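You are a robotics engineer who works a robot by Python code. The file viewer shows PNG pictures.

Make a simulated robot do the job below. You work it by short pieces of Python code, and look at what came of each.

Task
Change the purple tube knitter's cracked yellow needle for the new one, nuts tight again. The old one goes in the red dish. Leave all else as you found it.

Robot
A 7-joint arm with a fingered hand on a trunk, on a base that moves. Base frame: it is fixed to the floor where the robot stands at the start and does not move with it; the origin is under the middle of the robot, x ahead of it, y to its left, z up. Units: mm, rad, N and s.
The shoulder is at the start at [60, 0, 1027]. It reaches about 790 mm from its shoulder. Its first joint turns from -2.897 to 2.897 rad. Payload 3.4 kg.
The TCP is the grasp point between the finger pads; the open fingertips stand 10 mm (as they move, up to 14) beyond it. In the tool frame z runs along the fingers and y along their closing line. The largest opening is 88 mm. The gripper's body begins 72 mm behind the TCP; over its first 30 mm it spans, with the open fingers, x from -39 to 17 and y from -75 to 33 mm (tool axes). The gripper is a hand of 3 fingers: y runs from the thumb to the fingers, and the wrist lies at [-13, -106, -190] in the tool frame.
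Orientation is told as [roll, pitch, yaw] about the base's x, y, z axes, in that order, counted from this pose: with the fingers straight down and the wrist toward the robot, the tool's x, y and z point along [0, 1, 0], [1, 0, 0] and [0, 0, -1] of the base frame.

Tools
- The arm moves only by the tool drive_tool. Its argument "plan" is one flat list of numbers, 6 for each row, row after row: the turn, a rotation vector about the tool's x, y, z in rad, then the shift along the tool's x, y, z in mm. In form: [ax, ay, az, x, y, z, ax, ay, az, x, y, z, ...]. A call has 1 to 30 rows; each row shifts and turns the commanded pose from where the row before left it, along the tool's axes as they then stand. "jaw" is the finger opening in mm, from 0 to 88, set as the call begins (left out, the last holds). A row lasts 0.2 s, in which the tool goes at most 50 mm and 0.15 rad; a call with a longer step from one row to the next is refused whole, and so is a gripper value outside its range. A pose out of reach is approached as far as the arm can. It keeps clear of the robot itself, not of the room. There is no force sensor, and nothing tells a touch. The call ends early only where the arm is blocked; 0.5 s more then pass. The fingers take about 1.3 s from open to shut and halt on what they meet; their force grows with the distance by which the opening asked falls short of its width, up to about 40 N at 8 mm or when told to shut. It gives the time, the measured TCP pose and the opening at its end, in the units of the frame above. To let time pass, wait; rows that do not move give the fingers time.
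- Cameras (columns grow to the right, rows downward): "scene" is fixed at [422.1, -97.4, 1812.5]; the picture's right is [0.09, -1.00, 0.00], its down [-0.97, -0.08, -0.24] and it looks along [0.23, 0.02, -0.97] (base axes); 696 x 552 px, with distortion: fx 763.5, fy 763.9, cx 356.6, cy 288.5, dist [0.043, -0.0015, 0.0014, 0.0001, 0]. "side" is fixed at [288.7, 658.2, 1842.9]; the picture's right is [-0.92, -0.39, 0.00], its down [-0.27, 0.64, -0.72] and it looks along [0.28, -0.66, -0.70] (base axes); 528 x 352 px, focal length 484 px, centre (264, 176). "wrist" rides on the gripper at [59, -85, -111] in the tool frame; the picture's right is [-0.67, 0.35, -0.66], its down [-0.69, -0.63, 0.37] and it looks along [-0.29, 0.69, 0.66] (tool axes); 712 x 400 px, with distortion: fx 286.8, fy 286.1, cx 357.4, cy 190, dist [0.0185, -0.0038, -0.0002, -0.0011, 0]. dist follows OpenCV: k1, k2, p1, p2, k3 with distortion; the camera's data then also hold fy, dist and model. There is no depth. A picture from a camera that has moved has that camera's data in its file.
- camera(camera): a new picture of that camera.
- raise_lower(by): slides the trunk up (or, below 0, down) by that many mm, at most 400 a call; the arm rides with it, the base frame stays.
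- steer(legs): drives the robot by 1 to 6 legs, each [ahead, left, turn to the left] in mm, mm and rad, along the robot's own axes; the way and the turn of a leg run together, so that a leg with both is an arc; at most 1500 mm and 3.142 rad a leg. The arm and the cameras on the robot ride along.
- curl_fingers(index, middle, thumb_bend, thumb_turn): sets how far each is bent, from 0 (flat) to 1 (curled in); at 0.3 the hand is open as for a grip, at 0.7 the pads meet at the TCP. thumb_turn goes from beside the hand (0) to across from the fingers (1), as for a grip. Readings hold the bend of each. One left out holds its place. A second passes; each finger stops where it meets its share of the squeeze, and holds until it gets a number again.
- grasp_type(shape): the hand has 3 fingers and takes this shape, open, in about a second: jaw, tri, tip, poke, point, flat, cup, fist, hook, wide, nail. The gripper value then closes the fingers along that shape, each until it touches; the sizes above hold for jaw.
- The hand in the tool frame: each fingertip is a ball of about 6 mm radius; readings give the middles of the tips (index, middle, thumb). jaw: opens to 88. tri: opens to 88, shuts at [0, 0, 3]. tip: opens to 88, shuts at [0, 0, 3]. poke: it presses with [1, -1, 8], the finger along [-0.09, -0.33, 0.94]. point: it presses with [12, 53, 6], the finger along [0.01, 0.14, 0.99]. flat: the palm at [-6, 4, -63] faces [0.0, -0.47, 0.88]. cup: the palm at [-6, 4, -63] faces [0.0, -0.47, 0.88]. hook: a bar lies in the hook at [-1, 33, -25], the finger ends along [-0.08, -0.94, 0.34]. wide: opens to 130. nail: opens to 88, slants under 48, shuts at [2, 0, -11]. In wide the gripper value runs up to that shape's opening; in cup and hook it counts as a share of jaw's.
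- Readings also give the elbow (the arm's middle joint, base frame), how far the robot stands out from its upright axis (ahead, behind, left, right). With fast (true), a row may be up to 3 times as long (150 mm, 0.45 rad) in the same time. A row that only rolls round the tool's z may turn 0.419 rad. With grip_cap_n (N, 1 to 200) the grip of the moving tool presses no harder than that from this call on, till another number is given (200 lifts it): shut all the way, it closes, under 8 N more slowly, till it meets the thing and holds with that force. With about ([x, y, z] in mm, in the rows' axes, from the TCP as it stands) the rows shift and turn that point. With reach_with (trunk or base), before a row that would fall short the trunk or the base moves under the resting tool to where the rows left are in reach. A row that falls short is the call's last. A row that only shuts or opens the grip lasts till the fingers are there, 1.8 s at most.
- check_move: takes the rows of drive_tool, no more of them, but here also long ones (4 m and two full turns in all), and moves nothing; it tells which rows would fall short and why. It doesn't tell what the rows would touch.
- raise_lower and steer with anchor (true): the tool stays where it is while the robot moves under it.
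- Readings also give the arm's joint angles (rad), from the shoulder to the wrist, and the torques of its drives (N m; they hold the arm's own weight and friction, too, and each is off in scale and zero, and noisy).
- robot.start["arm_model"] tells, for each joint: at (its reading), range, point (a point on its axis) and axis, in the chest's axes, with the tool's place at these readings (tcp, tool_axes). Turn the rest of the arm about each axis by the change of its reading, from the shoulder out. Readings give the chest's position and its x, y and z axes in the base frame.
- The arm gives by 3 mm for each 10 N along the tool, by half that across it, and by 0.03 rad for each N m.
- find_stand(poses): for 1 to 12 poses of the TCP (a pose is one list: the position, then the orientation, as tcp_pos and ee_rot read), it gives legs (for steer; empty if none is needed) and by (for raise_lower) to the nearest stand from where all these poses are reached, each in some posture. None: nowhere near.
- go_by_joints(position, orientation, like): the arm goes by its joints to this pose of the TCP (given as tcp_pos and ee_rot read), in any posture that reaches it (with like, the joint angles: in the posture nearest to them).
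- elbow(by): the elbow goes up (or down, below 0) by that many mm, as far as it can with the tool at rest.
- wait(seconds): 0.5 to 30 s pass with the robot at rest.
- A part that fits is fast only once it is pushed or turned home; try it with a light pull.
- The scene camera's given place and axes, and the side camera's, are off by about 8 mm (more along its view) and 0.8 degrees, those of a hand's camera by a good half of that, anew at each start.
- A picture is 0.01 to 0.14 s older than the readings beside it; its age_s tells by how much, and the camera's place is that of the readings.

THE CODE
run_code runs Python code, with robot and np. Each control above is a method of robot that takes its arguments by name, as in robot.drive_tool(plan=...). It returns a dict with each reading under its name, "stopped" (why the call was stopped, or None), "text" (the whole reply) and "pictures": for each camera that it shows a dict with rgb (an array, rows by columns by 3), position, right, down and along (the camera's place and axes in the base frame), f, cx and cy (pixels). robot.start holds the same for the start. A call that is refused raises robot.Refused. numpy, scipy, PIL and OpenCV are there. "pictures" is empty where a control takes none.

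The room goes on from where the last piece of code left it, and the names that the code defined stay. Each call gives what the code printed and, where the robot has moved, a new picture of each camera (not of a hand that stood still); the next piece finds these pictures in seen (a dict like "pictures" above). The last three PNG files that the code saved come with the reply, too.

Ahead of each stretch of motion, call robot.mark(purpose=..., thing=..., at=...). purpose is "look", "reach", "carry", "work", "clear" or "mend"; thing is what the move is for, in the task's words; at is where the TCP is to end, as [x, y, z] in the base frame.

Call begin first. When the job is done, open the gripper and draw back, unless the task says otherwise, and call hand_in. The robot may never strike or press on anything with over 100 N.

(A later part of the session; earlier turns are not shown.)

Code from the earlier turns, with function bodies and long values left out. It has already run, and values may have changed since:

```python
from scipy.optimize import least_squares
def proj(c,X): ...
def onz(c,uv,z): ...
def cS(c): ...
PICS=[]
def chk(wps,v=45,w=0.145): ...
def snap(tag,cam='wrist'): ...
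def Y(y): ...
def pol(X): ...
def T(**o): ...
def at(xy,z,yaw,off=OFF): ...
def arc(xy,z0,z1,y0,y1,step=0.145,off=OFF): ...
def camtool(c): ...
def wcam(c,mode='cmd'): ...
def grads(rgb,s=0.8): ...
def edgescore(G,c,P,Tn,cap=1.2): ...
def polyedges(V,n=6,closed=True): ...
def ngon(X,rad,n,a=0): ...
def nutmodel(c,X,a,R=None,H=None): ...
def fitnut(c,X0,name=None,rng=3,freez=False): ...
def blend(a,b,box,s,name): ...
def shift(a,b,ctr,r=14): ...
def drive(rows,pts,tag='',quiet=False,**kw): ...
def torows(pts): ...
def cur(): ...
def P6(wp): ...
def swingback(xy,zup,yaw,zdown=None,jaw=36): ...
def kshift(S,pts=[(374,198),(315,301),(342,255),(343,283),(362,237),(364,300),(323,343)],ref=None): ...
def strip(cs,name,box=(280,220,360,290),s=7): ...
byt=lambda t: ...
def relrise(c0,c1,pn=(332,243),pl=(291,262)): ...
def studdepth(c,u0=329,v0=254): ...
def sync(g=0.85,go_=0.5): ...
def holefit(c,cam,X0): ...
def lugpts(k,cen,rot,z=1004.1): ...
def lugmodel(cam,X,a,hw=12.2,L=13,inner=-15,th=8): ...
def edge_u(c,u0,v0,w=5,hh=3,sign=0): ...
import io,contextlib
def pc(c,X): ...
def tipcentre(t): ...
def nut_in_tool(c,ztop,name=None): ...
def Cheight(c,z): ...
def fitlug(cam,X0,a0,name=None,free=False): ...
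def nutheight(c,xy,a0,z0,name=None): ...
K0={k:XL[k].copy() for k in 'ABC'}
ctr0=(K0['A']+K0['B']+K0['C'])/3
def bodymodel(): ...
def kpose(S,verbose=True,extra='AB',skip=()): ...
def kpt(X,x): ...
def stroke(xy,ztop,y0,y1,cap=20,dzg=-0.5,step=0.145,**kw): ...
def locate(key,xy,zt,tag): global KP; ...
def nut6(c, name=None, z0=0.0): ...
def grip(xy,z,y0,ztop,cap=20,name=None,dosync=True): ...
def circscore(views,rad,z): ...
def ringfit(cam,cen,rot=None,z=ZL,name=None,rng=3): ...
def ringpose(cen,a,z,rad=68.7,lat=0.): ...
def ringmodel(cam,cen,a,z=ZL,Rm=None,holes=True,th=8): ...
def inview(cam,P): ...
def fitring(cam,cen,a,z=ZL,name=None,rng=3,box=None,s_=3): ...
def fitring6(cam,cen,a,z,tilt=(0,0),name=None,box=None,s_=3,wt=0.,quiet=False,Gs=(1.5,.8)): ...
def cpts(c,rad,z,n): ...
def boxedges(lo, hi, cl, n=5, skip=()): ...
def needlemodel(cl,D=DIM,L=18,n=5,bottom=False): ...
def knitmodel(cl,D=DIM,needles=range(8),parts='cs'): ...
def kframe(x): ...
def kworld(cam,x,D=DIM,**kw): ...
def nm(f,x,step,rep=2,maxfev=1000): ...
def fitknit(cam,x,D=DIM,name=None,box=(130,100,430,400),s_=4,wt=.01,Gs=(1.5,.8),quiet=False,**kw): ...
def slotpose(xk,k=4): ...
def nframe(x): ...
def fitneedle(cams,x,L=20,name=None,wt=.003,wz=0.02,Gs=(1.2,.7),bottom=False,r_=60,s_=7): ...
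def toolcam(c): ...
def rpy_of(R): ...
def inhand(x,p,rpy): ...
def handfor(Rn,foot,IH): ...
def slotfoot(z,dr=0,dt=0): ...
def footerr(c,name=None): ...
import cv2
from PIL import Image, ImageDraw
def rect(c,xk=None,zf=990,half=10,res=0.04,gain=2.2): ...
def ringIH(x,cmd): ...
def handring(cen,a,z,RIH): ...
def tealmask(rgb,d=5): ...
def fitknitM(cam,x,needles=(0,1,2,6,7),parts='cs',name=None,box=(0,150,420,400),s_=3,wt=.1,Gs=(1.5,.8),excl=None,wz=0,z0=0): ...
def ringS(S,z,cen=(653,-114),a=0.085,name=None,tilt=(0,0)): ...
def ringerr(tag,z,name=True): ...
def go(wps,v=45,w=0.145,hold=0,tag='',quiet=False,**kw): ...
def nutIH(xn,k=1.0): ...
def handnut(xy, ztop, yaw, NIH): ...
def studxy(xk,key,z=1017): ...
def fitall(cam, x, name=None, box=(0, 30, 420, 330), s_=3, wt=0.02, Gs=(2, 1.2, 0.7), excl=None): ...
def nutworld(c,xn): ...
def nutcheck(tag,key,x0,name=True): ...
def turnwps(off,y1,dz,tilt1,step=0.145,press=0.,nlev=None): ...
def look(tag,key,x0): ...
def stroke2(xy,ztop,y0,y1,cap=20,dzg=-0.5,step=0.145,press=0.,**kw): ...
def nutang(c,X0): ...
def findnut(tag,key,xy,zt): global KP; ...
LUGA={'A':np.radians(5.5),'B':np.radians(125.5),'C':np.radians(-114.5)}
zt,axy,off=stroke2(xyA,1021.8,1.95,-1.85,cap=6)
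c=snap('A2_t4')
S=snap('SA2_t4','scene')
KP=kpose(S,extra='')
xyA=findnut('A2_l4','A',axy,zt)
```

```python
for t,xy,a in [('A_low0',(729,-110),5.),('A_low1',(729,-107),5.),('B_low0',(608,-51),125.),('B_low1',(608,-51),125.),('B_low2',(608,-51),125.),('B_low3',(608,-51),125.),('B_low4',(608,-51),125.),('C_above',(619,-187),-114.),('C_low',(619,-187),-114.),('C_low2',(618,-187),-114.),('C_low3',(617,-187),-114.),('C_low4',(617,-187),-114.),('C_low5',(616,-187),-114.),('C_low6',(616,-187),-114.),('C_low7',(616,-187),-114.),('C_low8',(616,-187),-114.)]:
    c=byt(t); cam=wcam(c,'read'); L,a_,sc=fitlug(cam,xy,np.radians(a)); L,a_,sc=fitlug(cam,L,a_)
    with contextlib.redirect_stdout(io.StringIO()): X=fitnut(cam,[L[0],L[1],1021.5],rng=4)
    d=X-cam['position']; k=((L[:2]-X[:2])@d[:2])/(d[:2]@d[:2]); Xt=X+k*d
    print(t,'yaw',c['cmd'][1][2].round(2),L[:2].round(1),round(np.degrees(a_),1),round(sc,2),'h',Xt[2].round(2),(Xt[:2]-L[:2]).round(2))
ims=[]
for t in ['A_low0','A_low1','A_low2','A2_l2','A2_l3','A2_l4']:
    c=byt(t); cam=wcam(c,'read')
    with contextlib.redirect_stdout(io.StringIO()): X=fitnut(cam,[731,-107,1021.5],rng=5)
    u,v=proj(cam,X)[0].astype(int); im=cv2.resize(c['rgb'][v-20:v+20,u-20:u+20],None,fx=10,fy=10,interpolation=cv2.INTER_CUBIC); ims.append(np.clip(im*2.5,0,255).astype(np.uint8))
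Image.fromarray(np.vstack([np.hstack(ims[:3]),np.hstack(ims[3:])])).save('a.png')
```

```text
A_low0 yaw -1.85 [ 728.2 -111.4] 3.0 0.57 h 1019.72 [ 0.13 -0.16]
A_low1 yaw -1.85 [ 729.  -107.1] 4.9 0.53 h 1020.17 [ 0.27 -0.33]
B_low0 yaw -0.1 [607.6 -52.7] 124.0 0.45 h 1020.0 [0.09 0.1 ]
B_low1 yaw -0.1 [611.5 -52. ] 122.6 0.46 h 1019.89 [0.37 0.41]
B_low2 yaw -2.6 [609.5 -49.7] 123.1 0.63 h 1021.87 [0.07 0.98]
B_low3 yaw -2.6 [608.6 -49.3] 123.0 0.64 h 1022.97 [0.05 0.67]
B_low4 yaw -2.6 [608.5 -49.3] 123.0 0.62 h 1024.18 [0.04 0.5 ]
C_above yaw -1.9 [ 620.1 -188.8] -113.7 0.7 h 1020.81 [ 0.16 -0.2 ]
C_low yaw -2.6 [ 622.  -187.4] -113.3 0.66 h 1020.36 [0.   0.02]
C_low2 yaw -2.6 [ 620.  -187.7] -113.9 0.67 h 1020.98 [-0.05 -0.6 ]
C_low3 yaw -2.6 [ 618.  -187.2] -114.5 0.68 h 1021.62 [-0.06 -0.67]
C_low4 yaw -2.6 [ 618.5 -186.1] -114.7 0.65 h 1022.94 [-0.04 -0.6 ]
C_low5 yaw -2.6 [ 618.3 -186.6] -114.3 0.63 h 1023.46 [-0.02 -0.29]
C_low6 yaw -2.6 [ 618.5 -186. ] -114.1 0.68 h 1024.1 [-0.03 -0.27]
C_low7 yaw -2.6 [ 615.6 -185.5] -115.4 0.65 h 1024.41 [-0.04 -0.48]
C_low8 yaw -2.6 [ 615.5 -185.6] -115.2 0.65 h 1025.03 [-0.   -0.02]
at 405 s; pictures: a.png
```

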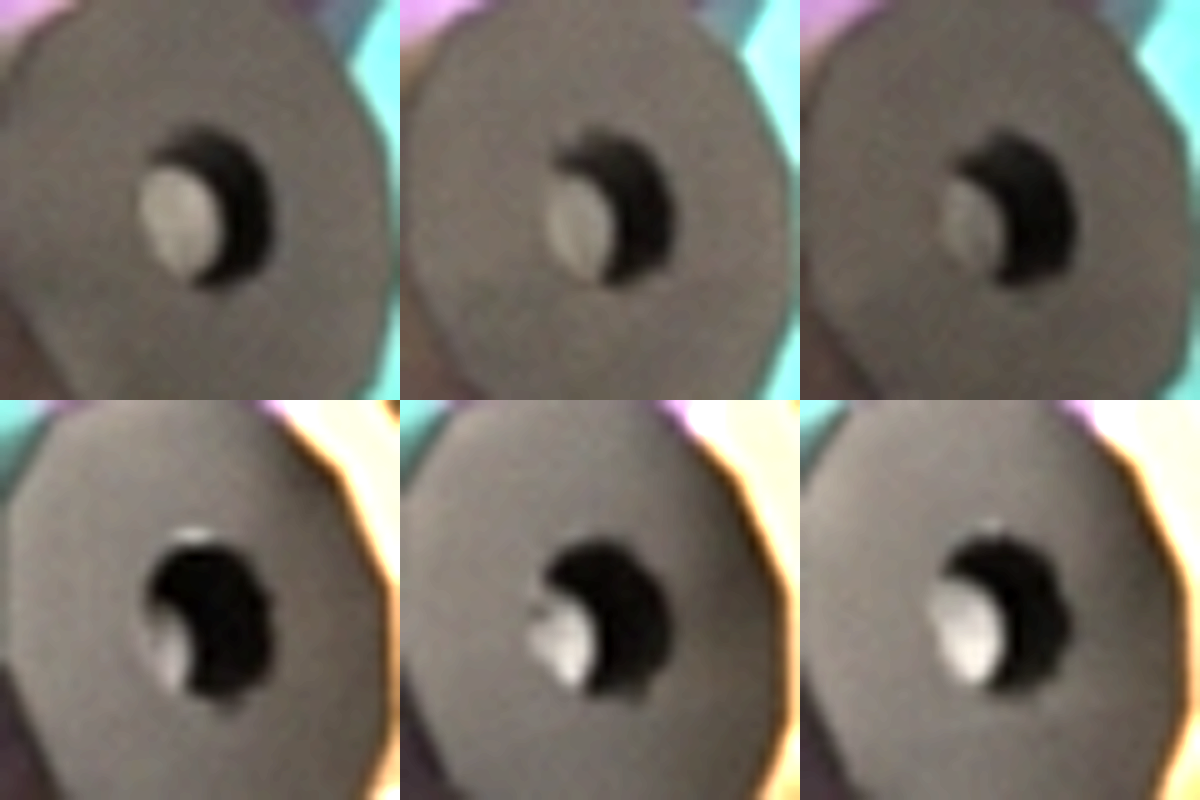

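```python
from scipy.ndimage import map_coordinates, gaussian_filter1d
def studdepth(c,xy,zt=1021.5,rng=5,show=None):
    cam=wcam(c,'read')
    with contextlib.redirect_stdout(io.StringIO()): X=fitnut(cam,[xy[0],xy[1],zt],rng=rng)
    d=X-cam['position']; u=np.r_[d[:2]/np.linalg.norm(d[:2]),0]; n=np.array([-u[1],u[0],0]); tn=np.linalg.norm(d[:2])/-d[2]
    s=np.arange(-7,8,.05); g=c['rgb'].astype(float).mean(2); pr=0
    for l in (-1,-.5,0,.5,1):
        uv=proj(cam,X+np.outer(s,u)+l*n); pr=pr+map_coordinates(g,[uv[:,1],uv[:,0]],order=3)/5
    dv=gaussian_filter1d(pr,4,order=1)
    m=(s>3)&(s<6.2); i1=np.where(m)[0][np.argmax(dv[m])]
    m=(s>-4.2)&(s<s[i1]-1.5); i0=np.where(m)[0][np.argmin(dv[m])]
    def cen(i,sg):
        w=np.clip(sg*dv[i-16:i+17],0,None)**2; return (s[i-16:i+17]*w).sum()/w.sum()
    a,b=cen(i0,-1),cen(i1,1)
    return round((b-a-0.5)/tn,2),round(b,2),round(tn,2)
for t,xy in [('A_low0',(728,-111)),('A_low1',(729,-107)),('A_low2',(730,-108)),('A_low3',(730,-107)),('B_low0',(608,-52)),('B_low1',(611,-52)),('B_low2',(609,-50)),('C_above',(620,-188)),('C_low',(622,-187)),('C_low2',(620,-187)),('A2_l1',(731,-106)),('A2_l2',(733,-104)),('A2_l3',(733,-104)),('A2_l4',(733,-104))]:
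    print(t,studdepth(byt(t),xy))
```

```text
A_low0 (np.float64(4.19), np.float64(4.14), np.float64(0.8))
A_low1 (np.float64(4.97), np.float64(4.27), np.float64(0.78))
A_low2 (np.float64(5.79), np.float64(4.29), np.float64(0.79))
A_low3 (np.float64(6.82), np.float64(4.41), np.float64(0.78))
B_low0 (np.float64(4.37), np.float64(3.87), np.float64(0.82))
B_low1 (np.float64(5.09), np.float64(3.92), np.float64(0.79))
B_low2 (np.float64(5.34), np.float64(3.97), np.float64(0.8))
C_above (np.float64(4.28), np.float64(3.96), np.float64(0.66))
C_low (np.float64(4.37), np.float64(4.22), np.float64(0.8))
C_low2 (np.float64(4.88), np.float64(4.24), np.float64(0.78))
A2_l1 (np.float64(9.35), np.float64(4.1), np.float64(0.85))
A2_l2 (np.float64(6.36), np.float64(3.79), np.float64(0.88))
A2_l3 (np.float64(5.85), np.float64(3.96), np.float64(0.87))
A2_l4 (np.float64(4.93), np.float64(4.09), np.float64(0.86))
at 405 s; pictures: none, as the robot has not moved
```

```python
def kquick(S,ref):
    # knitter motion between two scene pictures, from many small patches on it
    cam=cS(ref); c0=kpt(np.r_[ctr0[:2],0],KP); a=np.radians(6.15)+KP[2]; Xs=[]
    for k in range(8): b=a+np.radians(22.5+45*k); Xs.append(np.r_[c0+39.8*np.array([np.cos(b),np.sin(b)]),1014])
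    for k in range(3): b=a+k*2*np.pi/3; Xs.append(np.r_[c0+83*np.array([np.cos(b),np.sin(b)]),1006])
    A=[];B=[]
    for X in Xs:
        uv=proj(cam,X)[0]; s=shift(ref['rgb'],S['rgb'],uv,10)
        if s is None or s[1]<0.9: continue
        A.append(X[:2]);B.append(onz(cam,uv+s[0],X[2])[:2])
    if len(A)<2: return None
    A=np.array(A);B=np.array(B)
    def f(x):
        R=np.array([[np.cos(x[2]),-np.sin(x[2])],[np.sin(x[2]),np.cos(x[2])]]); return ((A-c0)@R.T+c0+x[:2]-B).ravel()
    s=least_squares(f,np.zeros(3),loss='soft_l1',f_scale=.2); return np.r_[s.x[:2],np.degrees(s.x[2]),len(A)]
ref=byt('SA2_t4'); print(kquick(byt('SA2_l4'),ref),kquick(byt('SA2_t1'),ref))
zt=1021.0; z=zt-.5
axy,off=grip(xyA,z,1.95,zt,5)
y=1.95
for y1 in (-0.35,-0.78,-1.21,-1.53,-1.85):
    z1=z+1.25*(y1-y)/6.283
    r=go(arc(axy,z,z1,y,y1,0.145,off),w=0.1465,quiet=True); y,z=y1,z1
    S=snap('SA2_s','scene'); k=kquick(S,ref); c=snap('A2_s%.2f'%y1)
    print(y1,None if k is None else k.round(2),studdepth(c,axy,1020.5,3),r['fingertips'],r['joint torques'][-1])
    if k is None or abs(k[2])>1.2 or np.linalg.norm(k[:2])>2.5: break
```

```text
[0.002 0.254 0.028 5.   ] [-2.09   0.292 -1.04  10.   ]
t 406.6 err before [-0.2 -1.2  1.8] after [-0.1 -1.4  1.7] pic [-3.1  1.3  0.4] tips [-3.5  0.6] 18.0 axis [ 734.7 -104.2]
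-0.35 [-0.02 -0.   -0.07  5.  ] (np.float64(4.97), np.float64(4.06), np.float64(0.92)) [[4.8, 16.7, 3.0], [-8.9, 17.4, 2.8], [-0.5, -17.1, 1.1]] 0.08
-0.78 [-0.1  -0.01  0.1  10.  ] (np.float64(4.8), np.float64(4.86), np.float64(0.91)) [[4.8, 16.7, 3.0], [-8.9, 17.4, 2.8], [-0.5, -17.1, 1.1]] 0.06
-1.21 [-0.01  0.03 -0.02 10.  ] (np.float64(4.54), np.float64(4.93), np.float64(0.93)) [[4.8, 16.7, 3.0], [-9.1, 18.0, 3.8], [-0.5, -17.1, 1.1]] 0.1
-1.53 [ 0.01  0.08  0.02 10.  ] (np.float64(4.38), np.float64(4.8), np.float64(0.92)) [[4.8, 16.7, 3.0], [-9.1, 18.0, 3.8], [1.4, -17.3, 2.3]] 0.06
-1.85 [ 0.06 -0.03 -0.03 11.  ] (np.float64(4.09), np.float64(4.65), np.float64(0.94)) [[5.3, 15.5, 2.9], [-9.1, 18.0, 3.8], [0.3, -17.1, 2.4]] 0.05
at 415 s; pictures: scene, wrist, side
```

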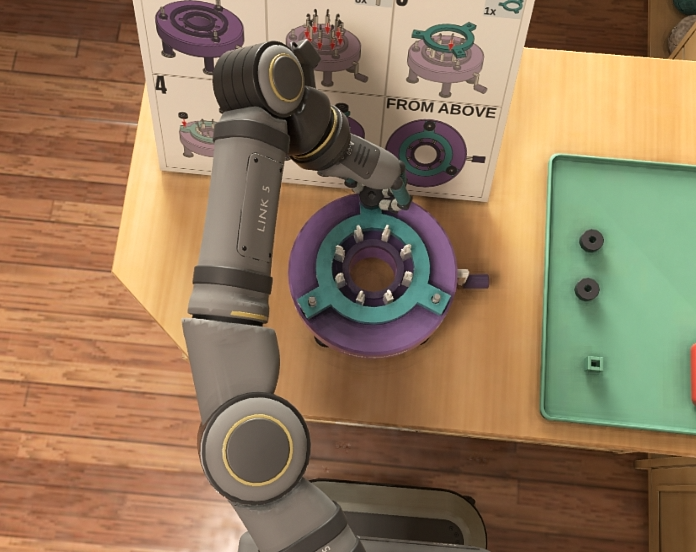

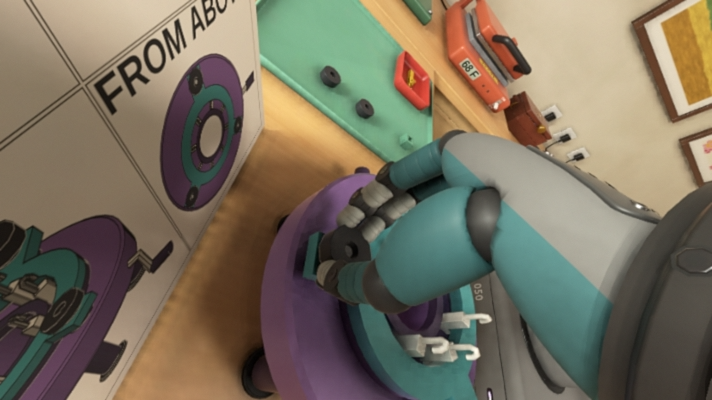

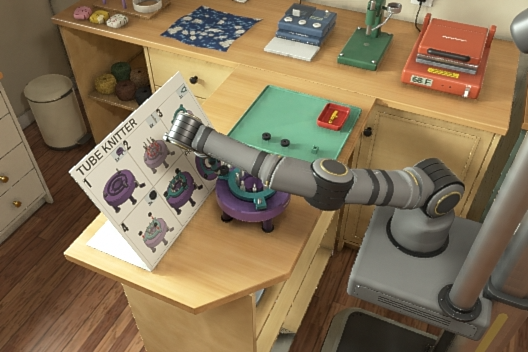

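```python
def crops(tags,name,box=(305,205,380,285),s=5,gain=2.2,cols=3):
    ims=[]
    for t in tags:
        c=byt(t) if isinstance(t,str) else t
        im=cv2.resize(c['rgb'][box[1]:box[3],box[0]:box[2]],None,fx=s,fy=s,interpolation=cv2.INTER_CUBIC); im=np.clip(im*gain,0,255).astype(np.uint8)
        cv2.putText(im,c['tag'],(4,16),cv2.FONT_HERSHEY_SIMPLEX,.5,(255,255,0),1); ims.append(im)
    while len(ims)%cols: ims.append(np.zeros_like(ims[0]))
    Image.fromarray(np.vstack([np.hstack(ims[i:i+cols]) for i in range(0,len(ims),cols)])).save(name)
crops(['grip','A2_s-0.35','A2_s-0.78','A2_s-1.21','A2_s-1.53','A2_s-1.85'],'a.png')
for t in ['grip','A2_s-0.35','A2_s-0.78','A2_s-1.21','A2_s-1.53','A2_s-1.85']:
    c=byt(t); x=nut6(c); print(t,np.degrees(x[5]/10)%30)
```

```text
in hand [-2.9  1.  -0.2] tilt deg [2.  0.1] score 0.62 tips [-3.5  0.6]
grip 2.8354300340432532
in hand [-5.2  2.   1.6] tilt deg [ 3.5 -2.9] score 0.54 tips [-2.9  0.6]
A2_s-0.35 9.584115789026455
in hand [-4.2  1.2  1. ] tilt deg [ 0.9 -0.8] score 0.53 tips [-2.9  0.6]
A2_s-0.78 15.392240781687134
in hand [-4.7  1.5  0.8] tilt deg [ 1.7 -1.5] score 0.52 tips [-3.7  0.7]
A2_s-1.21 10.436356453408472
in hand [-4.2  0.8 -0. ] tilt deg [1.2 1.7] score 0.53 tips [-3.7  0.4]
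A2_s-1.53 0.3711413260484938
in hand [-4.8  0.9  0. ] tilt deg [ 2.3 -1.4] score 0.51 tips [-4.7  0.4]
A2_s-1.85 12.107794878939208
at 415 s; pictures: a.png
```

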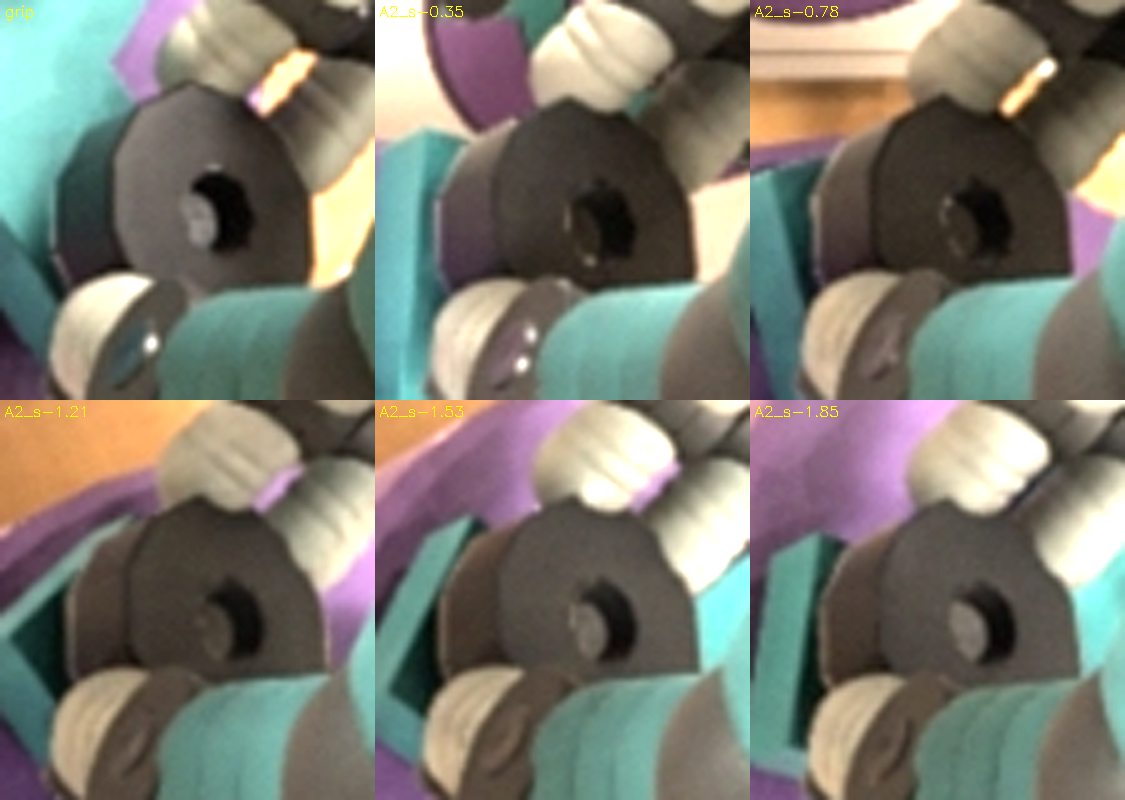

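```python
zt=1020.2
r=swingback(axy,zt+17.5,0.1,zdown=zt+5,jaw=36)
xyA=findnut('A2_l5','A',axy,zt); print(xyA,studdepth(byt('A2_l5'),xyA,1020.5,3))
z=zt-.5; y=0.1
axy,off=grip(xyA,z,y,zt,18)
ref=byt('SA2_s'); print(kquick(snap('SA2_g','scene'),ref))
tags=['grip']
for i in range(9):
    y1=y-0.2; z1=z-0.04
    r=go(arc(axy,z,z1,y,y1,0.101,off),w=0.11,quiet=True); y,z=y1,z1
    S=snap('SA2_f%d'%i,'scene'); k=kquick(S,ref); c=snap('A2_f%d'%i); tags.append(c['tag'])
    print(round(y,2),'yawerr',round(r['ee_rot'][2]-y,3),None if k is None else k.round(2),r['fingertips'],r['joint torques'][-1])
    if k is None or abs(k[2])>1.3 or np.linalg.norm(k[:2])>3: break
crops(tags,'a.png',s=4,cols=4)
```

```text
t 419.2 tcp [733.8, -104.3, 1026.0] rot [0.002, 0.002, 0.101] err [-0.1 -0.8  0.8] [0.002 0.002 0.001] gap 33.9 stop None
knitter 1 pts [-0.48  3.52] 0.9 rms 0.0
A2_l5 lug [ 732.47 -105.62] 6.2 0.51 h 1022.33 [0.38 0.67] nut [ 734.1 -105.7] scene [ 729.1 -104.3] ang (np.float64(17.7), np.float64(0.007))
[ 734.088 -105.655] (np.float64(4.85), np.float64(3.89), np.float64(0.86))
t 421.0 err before [0.5 0.3 0.4] after [0.7 0.5 0.1] pic [-1.4 -1.7 -1.2] tips [-0.4 -1.1] 16.9 axis [ 733.7 -105.5]
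[-0.109  0.28   0.111  2.   ]
-0.1 yawerr 0.002 [-0.33  0.19  0.18  3.  ] [[6.0, 11.6, 4.2], [-8.7, 13.5, 3.2], [-0.9, -18.0, 2.7]] -0.07
-0.3 yawerr 0.003 [-0.06  0.08 -0.03  5.  ] [[6.0, 11.6, 4.2], [-8.7, 13.5, 3.2], [-0.9, -18.0, 2.7]] -0.01
-0.5 yawerr 0.0 [-0.04 -0.11 -0.05  7.  ] [[6.0, 11.6, 4.2], [-8.7, 13.5, 3.2], [-0.1, -17.8, 3.0]] 0.05
-0.7 yawerr -0.001 [-0.1  -0.    0.04  9.  ] [[6.0, 11.6, 4.2], [-9.8, 13.7, 2.2], [0.6, -18.3, 3.2]] 0.05
-0.9 yawerr -0.0 [-0.07 -0.03 -0.06 10.  ] [[6.0, 11.6, 4.2], [-9.8, 13.7, 2.2], [1.3, -17.4, 1.9]] -0.01
-1.1 yawerr 0.003 [-0.12  0.01  0.03 10.  ] [[6.0, 11.6, 4.2], [-9.8, 13.7, 2.2], [1.3, -17.4, 1.9]] 0.05
-1.3 yawerr 0.002 [-0.04  0.06 -0.01  9.  ] [[6.0, 11.6, 4.2], [-9.9, 15.2, 3.3], [-0.2, -16.6, 2.3]] 0.0
-1.5 yawerr 0.005 [-0.03  0.09 -0.01  9.  ] [[5.8, 11.2, 2.7], [-9.9, 15.2, 3.3], [-1.4, -17.7, 1.6]] 0.04
-1.7 yawerr 0.009 [-0.03  0.08 -0.03  9.  ] [[5.8, 11.2, 2.7], [-9.9, 15.2, 3.3], [-1.3, -16.8, 1.9]] 0.05
at 429 s; pictures: scene, wrist, side, a.png
```

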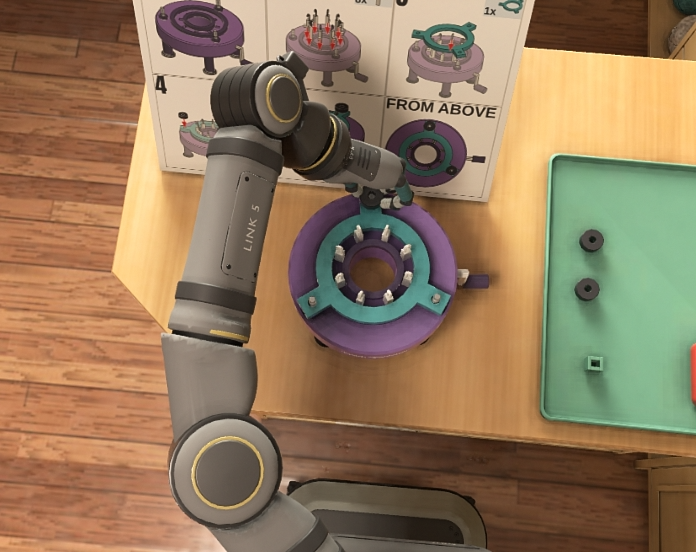

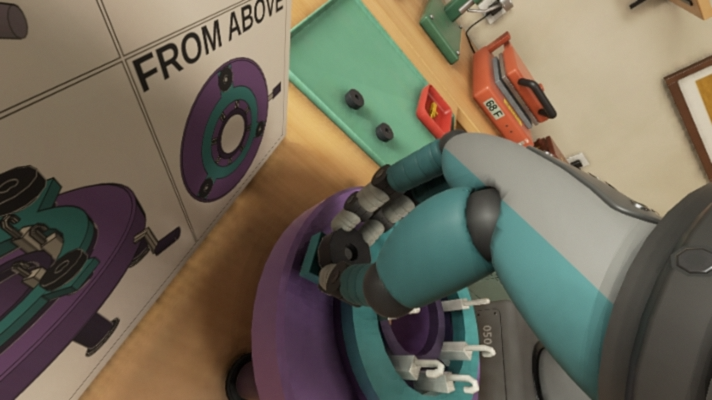

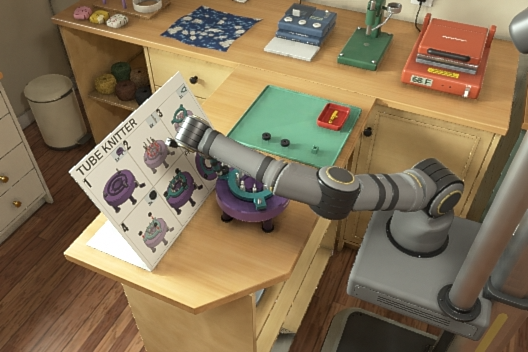

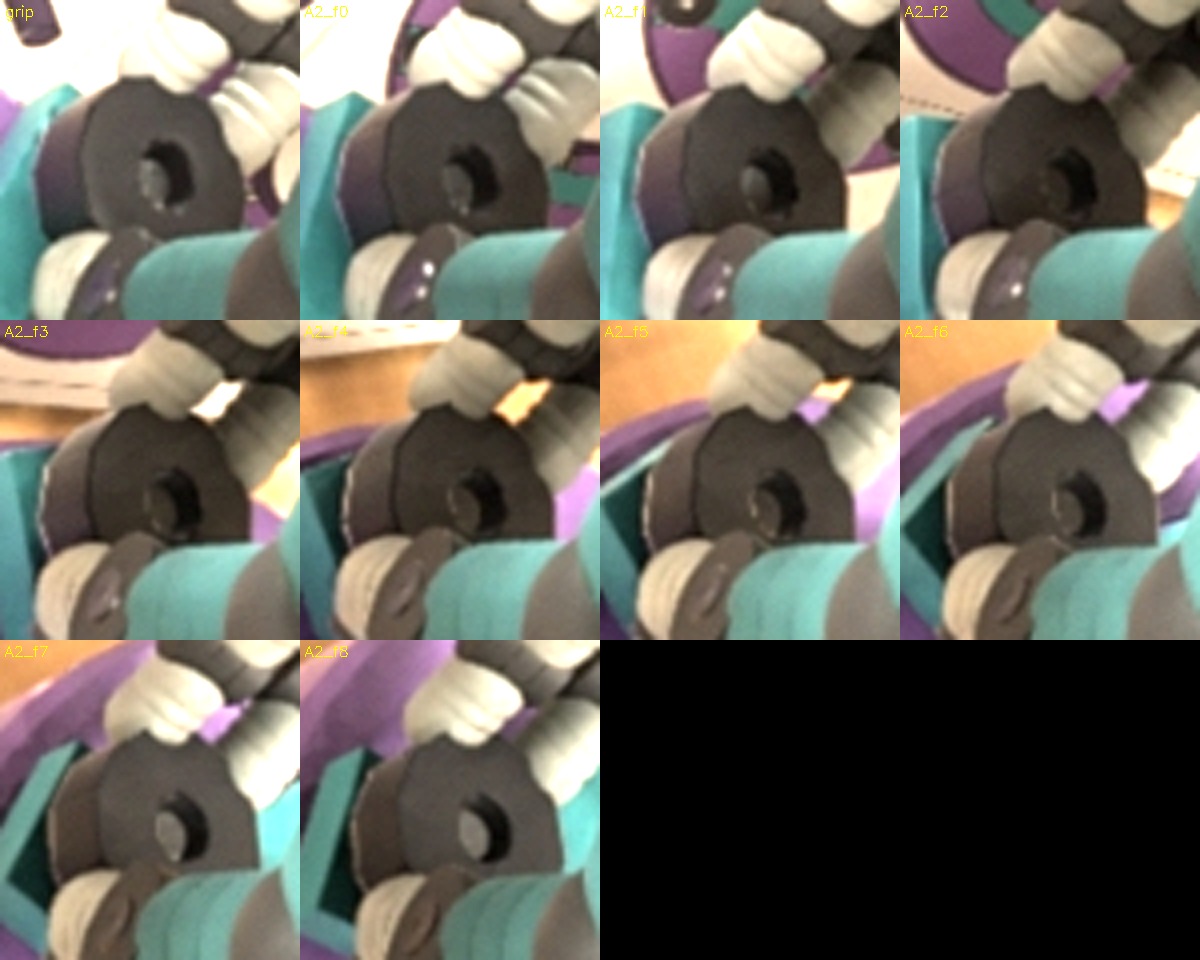

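```python
crops(['A2_f5','A2_f6','A2_f7','A2_f8','A2_s-1.53','A2_s-1.85'],'a.png',box=(310,215,375,275),s=6,gain=2.6)
for t in ['A2_f5','A2_f6','A2_f7','A2_f8','A2_s-1.53','A2_s-1.85']: print(t,studdepth(byt(t),axy,1020.5,3),byt(t)['read']['joint torques'],byt(t)['read']['ee_rot'])
idx=[i for i,p in enumerate(PICS) if p['tag']=='A_low0'][0]; print(PICS[idx+1]['tag'],studdepth(PICS[idx+1],(728.5,-111),1020.5,4),PICS[idx+1]['cmd'])
print(chk(arc(axy,z,z,y,-2.4,0.101,off),45,.11))
```

```text
A2_f5 (np.float64(4.41), np.float64(5.21), np.float64(0.91)) [2.26, -6.94, -7.31, -0.72, -0.71, 0.41, 0.05] [-0.001, -0.001, -1.097]
A2_f6 (np.float64(4.33), np.float64(4.87), np.float64(0.91)) [1.34, -8.29, -6.81, -0.5, -0.63, 0.96, 0.0] [0.001, 0.002, -1.298]
A2_f7 (np.float64(4.08), np.float64(4.54), np.float64(0.93)) [1.5, -8.09, -6.11, 0.1, -0.77, 1.17, 0.04] [-0.002, -0.004, -1.495]
A2_f8 (np.float64(3.98), np.float64(4.43), np.float64(0.93)) [0.64, -8.79, -5.43, -0.14, -0.49, 1.29, 0.05] [0.002, -0.005, -1.691]
A2_s-1.53 (np.float64(4.38), np.float64(4.8), np.float64(0.92)) [-0.24, -9.11, -6.21, -2.57, -0.15, -0.08, 0.06] [0.002, -0.001, -1.528]
A2_s-1.85 (np.float64(4.09), np.float64(4.66), np.float64(0.94)) [-1.16, -10.23, -5.51, -1.78, -0.08, 0.06, 0.05] [0.001, -0.005, -1.849]
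grip (np.float64(4.14), np.float64(4.47), np.float64(0.9)) (array([ 730.166, -111.246, 1019.8  ]), array([ 0.  ,  0.  , -1.85]))
would fall short: row 5, 6, 7 (row 5: joint 6 at its end (1 is at the shoulder); short by 2.0 mm and 0.052 rad; no clear posture reaches the last pose from here; it does with the base 100.0 mm ahead and 0.0 to the left; it does with the tool turned by [0.349, -0.384, 0.0] rad about the base axes; with reach_with the robot looks for a place from which the rows are in reach)
fingertips at the last pose, as now bent (base frame): [[730.0, -119.0, 1017.0], [716.0, -109.0, 1017.0], [745.0, -94.0, 1018.0]]
at 429 s; pictures: scene, wrist, side, a.png
```

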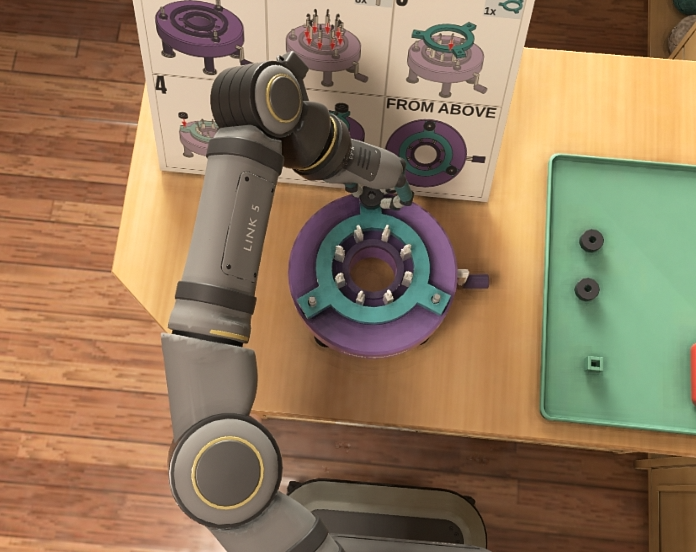

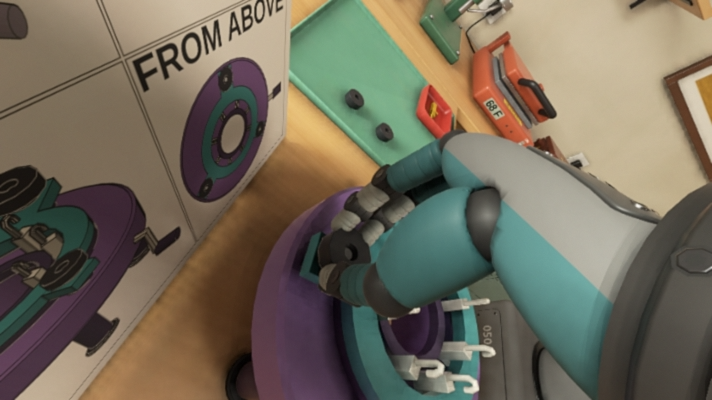

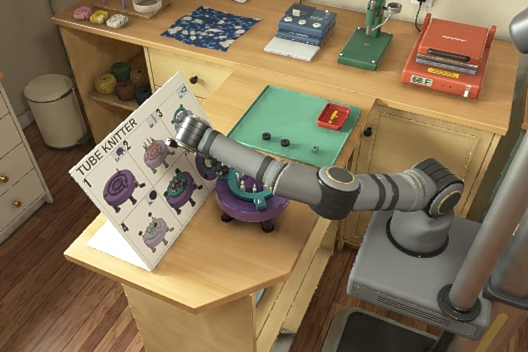

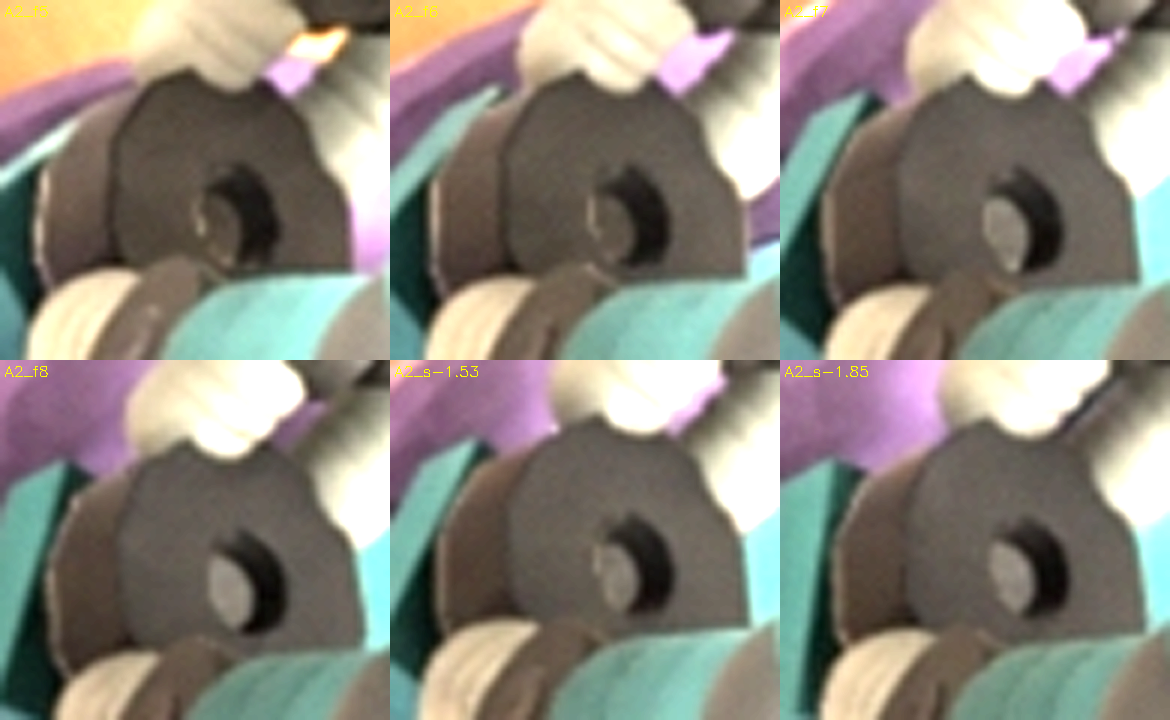

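```python
for i in range(9,11):
    y1=y-0.175; z1=z-0.0
    r=go(arc(axy,z,z1,y,y1,0.101,off),w=0.11,quiet=True); y,z=y1,z1
    S=snap('SA2_f%d'%i,'scene'); k=kquick(S,ref); c=snap('A2_f%d'%i); tags.append(c['tag'])
    print(round(y,2),'yawerr',round(r['ee_rot'][2]-y,3),None if k is None else k.round(2),r['fingertips'],r['joint torques'],studdepth(c,axy,1020.5,3))
    if k is None or abs(k[2])>1.3 or np.linalg.norm(k[:2])>3: break
crops(tags[-6:],'a.png',box=(310,215,375,275),s=6,gain=2.6)
```

```text
-1.87 yawerr 0.006 [-0.06 -0.01 -0.04 11.  ] [[5.8, 11.2, 2.7], [-10.0, 16.2, 2.8], [-1.3, -16.8, 1.9]] [-1.02, -9.03, -3.67, -0.86, -0.04, 1.53, 0.06] (np.float64(3.97), np.float64(4.47), np.float64(0.93))
-2.05 yawerr 0.01 [-0.06 -0.06  0.03  9.  ] [[5.8, 11.2, 2.7], [-10.0, 16.2, 2.8], [0.1, -18.8, 2.2]] [-0.19, -9.72, -4.03, -0.64, -0.26, 1.37, 0.1] (np.float64(4.06), np.float64(4.69), np.float64(0.93))
at 431 s; pictures: scene, wrist, side, a.png
```

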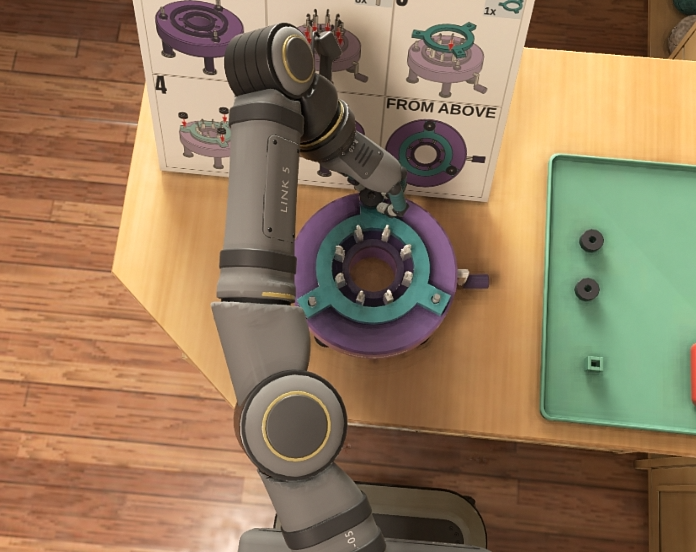

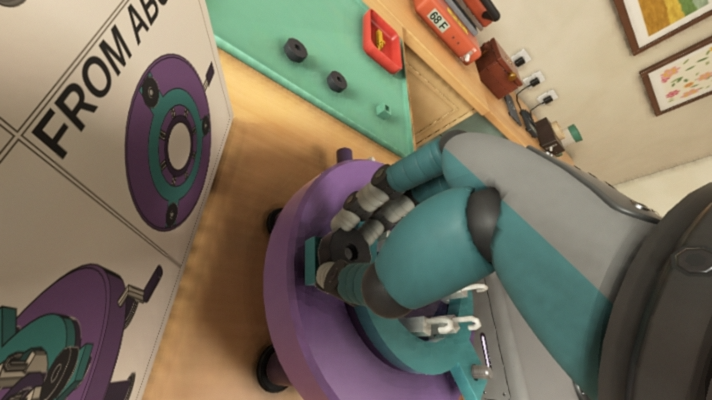

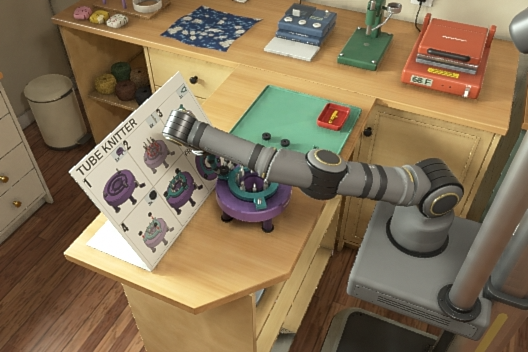

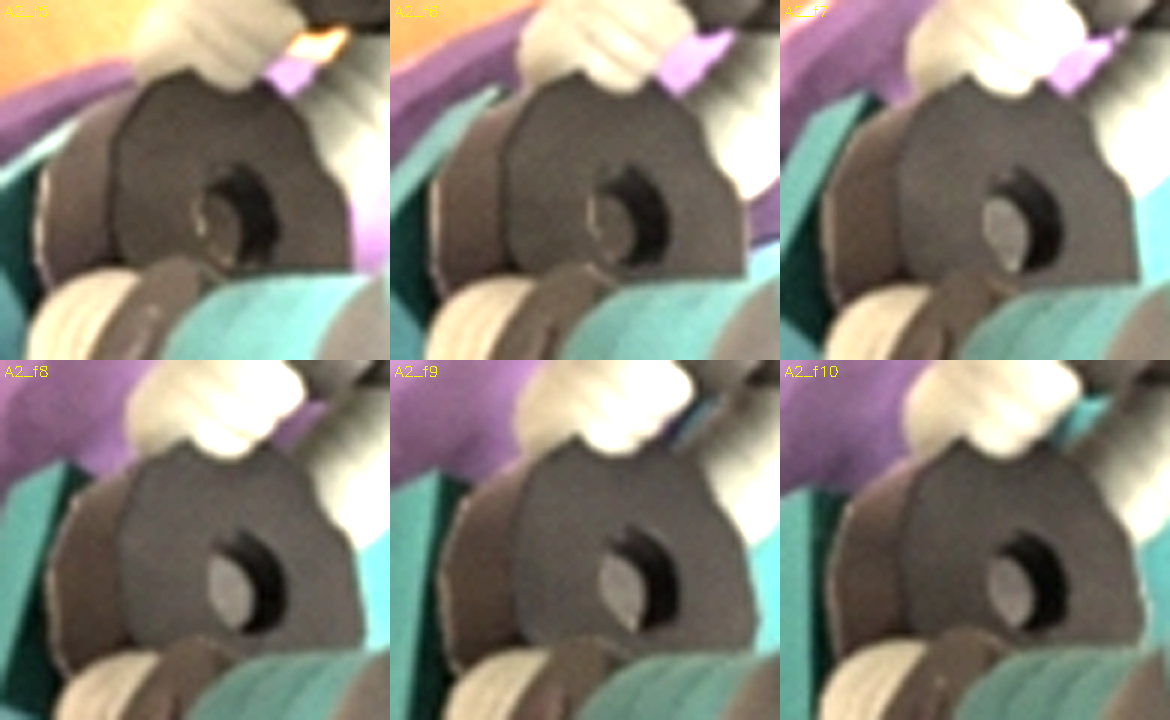

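```python
def nutphase(c,xy,zt=1020.3,plot=False):
    cam=wcam(c,'read')
    with contextlib.redirect_stdout(io.StringIO()): X=fitnut(cam,[xy[0],xy[1],zt],rng=3)
    d=cam['position']-X; az=np.arctan2(d[1],d[0]); rgb=c['rgb'].astype(float)
    res=[]; curves=[]
    for dz,lo,hi in ((-10,-72,50),(0,-75,55)):
        t=np.radians(np.arange(lo,hi,1.5))+az; rr=np.arange(11.5,16.5,.05); R_=[];W_=[]
        for a in t:
            uv=proj(cam,X+np.c_[rr*np.cos(a),rr*np.sin(a),np.full(len(rr),dz)])
            pr=np.array([map_coordinates(rgb[...,k],[uv[:,1],uv[:,0]],order=1) for k in range(3)])
            g=np.linalg.norm(gaussian_filter1d(pr,7,axis=1,order=1,mode='nearest'),axis=0); g[:15]=0; g[-15:]=0
            i=np.argmax(g); w=np.clip(g-.6*g[i],0,None); w[:max(0,i-14)]=0; w[i+15:]=0; R_.append((w*rr).sum()/max(w.sum(),1e-9)); W_.append(g[i])
        R_=np.array(R_); u=t-az
        best=[]
        for ph in np.arange(0,30,.5):
            m=14*np.cos(np.radians(15))/np.cos(((t-np.radians(ph))%np.radians(30))-np.radians(15)); e=R_-m
            A=np.c_[np.ones_like(u),np.cos(u),np.sin(u)]; w=np.ones_like(u)
            for it in range(4):
                co=np.linalg.lstsq(A*w[:,None],e*w,rcond=None)[0]; rs=e-A@co; w=1/np.sqrt(np.maximum(np.abs(rs),.08))
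            best.append((np.mean(np.minimum(np.abs(rs),.35)),ph))
        b=np.array(best); zc=(-(b[:,0]-b[:,0].mean())*np.exp(1j*np.radians(b[:,1]*12))).mean()
        res.append(zc); curves.append((np.degrees(u),R_))
    zc=sum(res); yaw=np.degrees(c['read']['ee_rot'][2]); ph=np.degrees(np.angle(zc))/12%30
    return dict(world=round(ph,1),tool=round((ph-yaw)%30,1),each=[round((np.degrees(np.angle(q))/12-yaw)%30,1) for q in res],amp=[round(abs(q)*100,1) for q in res])
for t in tags[1:]: print(t,round(byt(t)['cmd'][1][2],2),{k:(float(v) if np.isscalar(v) else [float(q) for q in v]) for k,v in nutphase(byt(t),axy).items()})
for t in ['A2_s-0.35','A2_s-0.78','A2_s-1.21','A2_s-1.53','A2_s-1.85']: print(t,{k:(float(v) if np.isscalar(v) else [float(q) for q in v]) for k,v in nutphase(byt(t),axy).items()})
```

```text
A2_f0 -0.1 {'world': 2.7, 'tool': 8.3, 'each': [3.3, 10.5], 'amp': [1.0, 2.0]}
A2_f1 -0.3 {'world': 22.7, 'tool': 9.7, 'each': [8.3, 10.3], 'amp': [0.9, 2.2]}
A2_f2 -0.5 {'world': 27.0, 'tool': 25.6, 'each': [20.0, 4.3], 'amp': [1.0, 0.9]}
A2_f3 -0.7 {'world': 21.3, 'tool': 1.4, 'each': [20.5, 1.8], 'amp': [0.2, 1.6]}
A2_f4 -0.9 {'world': 15.0, 'tool': 6.6, 'each': [7.1, 5.5], 'amp': [1.5, 0.6]}
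A2_f5 -1.1 {'world': 5.0, 'tool': 7.8, 'each': [8.5, 7.5], 'amp': [0.9, 1.8]}
A2_f6 -1.3 {'world': 26.9, 'tool': 11.3, 'each': [18.5, 8.5], 'amp': [0.4, 0.8]}
A2_f7 -1.5 {'world': 19.3, 'tool': 15.0, 'each': [13.6, 18.9], 'amp': [0.9, 0.3]}
A2_f8 -1.7 {'world': 19.3, 'tool': 26.2, 'each': [27.0, 23.5], 'amp': [1.7, 0.5]}
A2_f9 -1.87 {'world': 1.2, 'tool': 18.3, 'each': [12.5, 24.9], 'amp': [1.7, 1.6]}
A2_f10 -2.05 {'world': 23.7, 'tool': 20.5, 'each': [19.6, 28.8], 'amp': [1.6, 0.3]}
A2_s-0.35 {'world': 29.7, 'tool': 19.9, 'each': [17.0, 25.5], 'amp': [1.2, 0.8]}
A2_s-0.78 {'world': 29.5, 'tool': 14.2, 'each': [5.7, 16.9], 'amp': [0.7, 1.2]}
A2_s-1.21 {'world': 5.1, 'tool': 14.4, 'each': [17.7, 12.5], 'amp': [0.2, 0.4]}
A2_s-1.53 {'world': 17.9, 'tool': 15.5, 'each': [13.9, 21.2], 'amp': [1.3, 0.4]}
A2_s-1.85 {'world': 28.6, 'tool': 14.5, 'each': [12.4, 23.1], 'amp': [1.8, 0.8]}
at 431 s; pictures: none, as the robot has not moved
```

```python
def topview(c,xy,dz=0,zt=1020.3,half=17,res=.11,gain=2.4,world=False):
    cam=wcam(c,'read')
    with contextlib.redirect_stdout(io.StringIO()): X=fitnut(cam,[xy[0],xy[1],zt],rng=3)
    yaw=0 if world else c['read']['ee_rot'][2]; g=np.arange(-half,half,res); A,B=np.meshgrid(g,g)
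    ex=np.array([np.cos(yaw),np.sin(yaw),0]); ey=np.array([-np.sin(yaw),np.cos(yaw),0])
    P=X+[0,0,dz]-B.reshape(-1,1)*ex-A.reshape(-1,1)*ey; uv=proj(cam,P).astype(np.float32)
    im=cv2.remap(c['rgb'],uv[:,0].reshape(A.shape),uv[:,1].reshape(A.shape),cv2.INTER_LANCZOS4); im=np.clip(im*gain,0,255).astype(np.uint8)
    for a in range(0,360,30):
        p=lambda r:(int((half+r*np.cos(np.radians(a)))/res),int((half+r*np.sin(np.radians(a)))/res)); cv2.line(im,p(15.3),p(16.8),(255,0,0),1)
    cv2.putText(im,c['tag'],(4,16),cv2.FONT_HERSHEY_SIMPLEX,.5,(255,255,0),1); return im
T=['A2_f0','A2_f4','A2_f5','A2_f6','A2_f7','A2_f8','A2_f9','A2_f10']
ims=[topview(byt(t),axy,0) for t in T]+[topview(byt(t),axy,-10) for t in T]
Image.fromarray(np.vstack([np.hstack(ims[i:i+4]) for i in range(0,16,4)])).save('a.png')
```

```text
at 431 s; pictures: a.png
```

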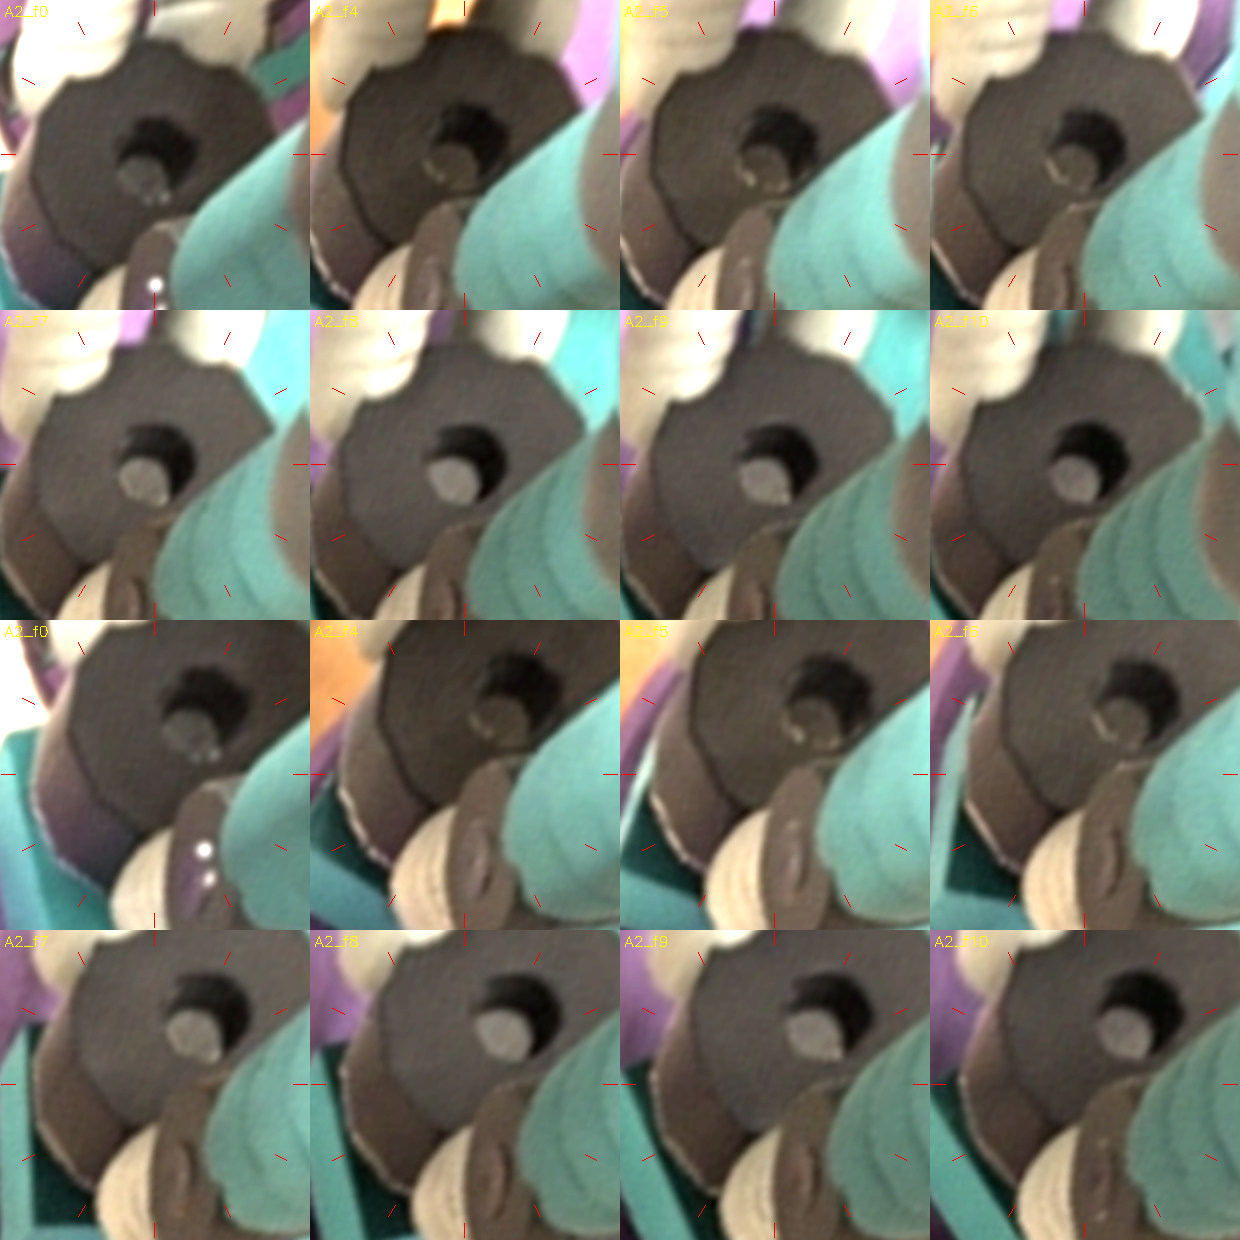

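```python
zt=1020.0
r=swingback(axy,zt+17.5,0.1,zdown=zt+5,jaw=36)
c=snap('A2_l6'); print(nutheight(c,axy,LUGA['A'],zt),studdepth(c,axy,1020.5,3),nutphase(c,axy))
X=fitnut(wcam(c,'read'),[*axy,1020.8]); xyA=(X[:2]+axy)/2
z=zt-.3; y=0.1
axy,off=grip(xyA,z,y,zt,30)
tags=['grip']
for i in range(4):
    y1=y-0.2
    r=go(arc(axy,z,z,y,y1,0.101,off),w=0.11,quiet=True); y=y1
    S=snap('SA2_h%d'%i,'scene'); k=kquick(S,ref); c=snap('A2_h%d'%i); tags.append(c['tag'])
    print(round(y,2),'yawerr',round(r['ee_rot'][2]-y,3),None if k is None else k.round(2),r['fingertips'],r['joint torques'])
    if k is None or abs(k[2])>1.3 or np.linalg.norm(k[:2])>3: break
T=['A2_l5','A2_l6']+tags
ims=[topview(byt(t),axy,0,res=.09,world=True) for t in T]
while len(ims)%4: ims.append(np.zeros_like(ims[0]))
Image.fromarray(np.vstack([np.hstack(ims[i:i+4]) for i in range(0,len(ims),4)])).save('a.png')
```

```text
t 434.4 tcp [734.0, -104.0, 1026.0] rot [-0.007, 0.001, 0.097] err [0.2 0.6 1. ] [-0.007  0.001 -0.003] gap 36.5 stop None
(array([ 733.15, -105.98]), np.float64(6.1), np.float64(0.51), np.float64(1021.99), array([0.35, 0.58])) (np.float64(4.32), np.float64(3.87), np.float64(0.87)) {'world': np.float64(1.2), 'tool': np.float64(25.6), 'each': [np.float64(24.6), np.float64(27.6)], 'amp': [np.float64(1.8), np.float64(1.0)]}
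nut [ 734.54 -106.   1020.8 ] ang 10.9 score 0.622
t 436.5 err before [0.4 0.6 0.6] after [-0.2 -0.4 -1.1] pic [ 0.  -1.1 -2.2] tips [ 0.4 -1.3] 16.8 axis [ 733.  -105.2]
-0.1 yawerr 0.008 [-0.33  0.14  0.2   2.  ] [[5.5, 13.2, 2.5], [-8.2, 13.1, 2.5], [-3.8, -18.1, 1.9]] [0.98, -5.64, -3.27, -7.62, -0.15, -0.32, 0.11]
-0.3 yawerr 0.01 [ 0.07 -0.26 -0.54  4.  ] [[6.2, 11.7, 3.2], [-10.7, 12.5, 3.4], [-6.9, -17.1, 0.8]] [0.41, -5.63, -4.11, -7.4, -0.03, -0.55, 0.21]
-0.5 yawerr 0.009 [-0.04 -0.37 -0.86  5.  ] [[8.3, 11.4, 2.0], [-9.7, 14.2, 3.9], [1.9, -16.9, 1.6]] [1.89, -5.61, -6.24, -6.4, -0.22, -0.13, 0.27]
-0.7 yawerr -0.001 [-8.43  3.53  1.61  3.  ] [[3.3, -2.6, -1.2], [-6.3, 0.5, -0.2], [9.9, 8.2, -5.7]] [-3.39, -6.16, -1.28, -5.55, 0.44, 0.45, -0.03]
at 440 s; pictures: scene, wrist, side, a.png
```

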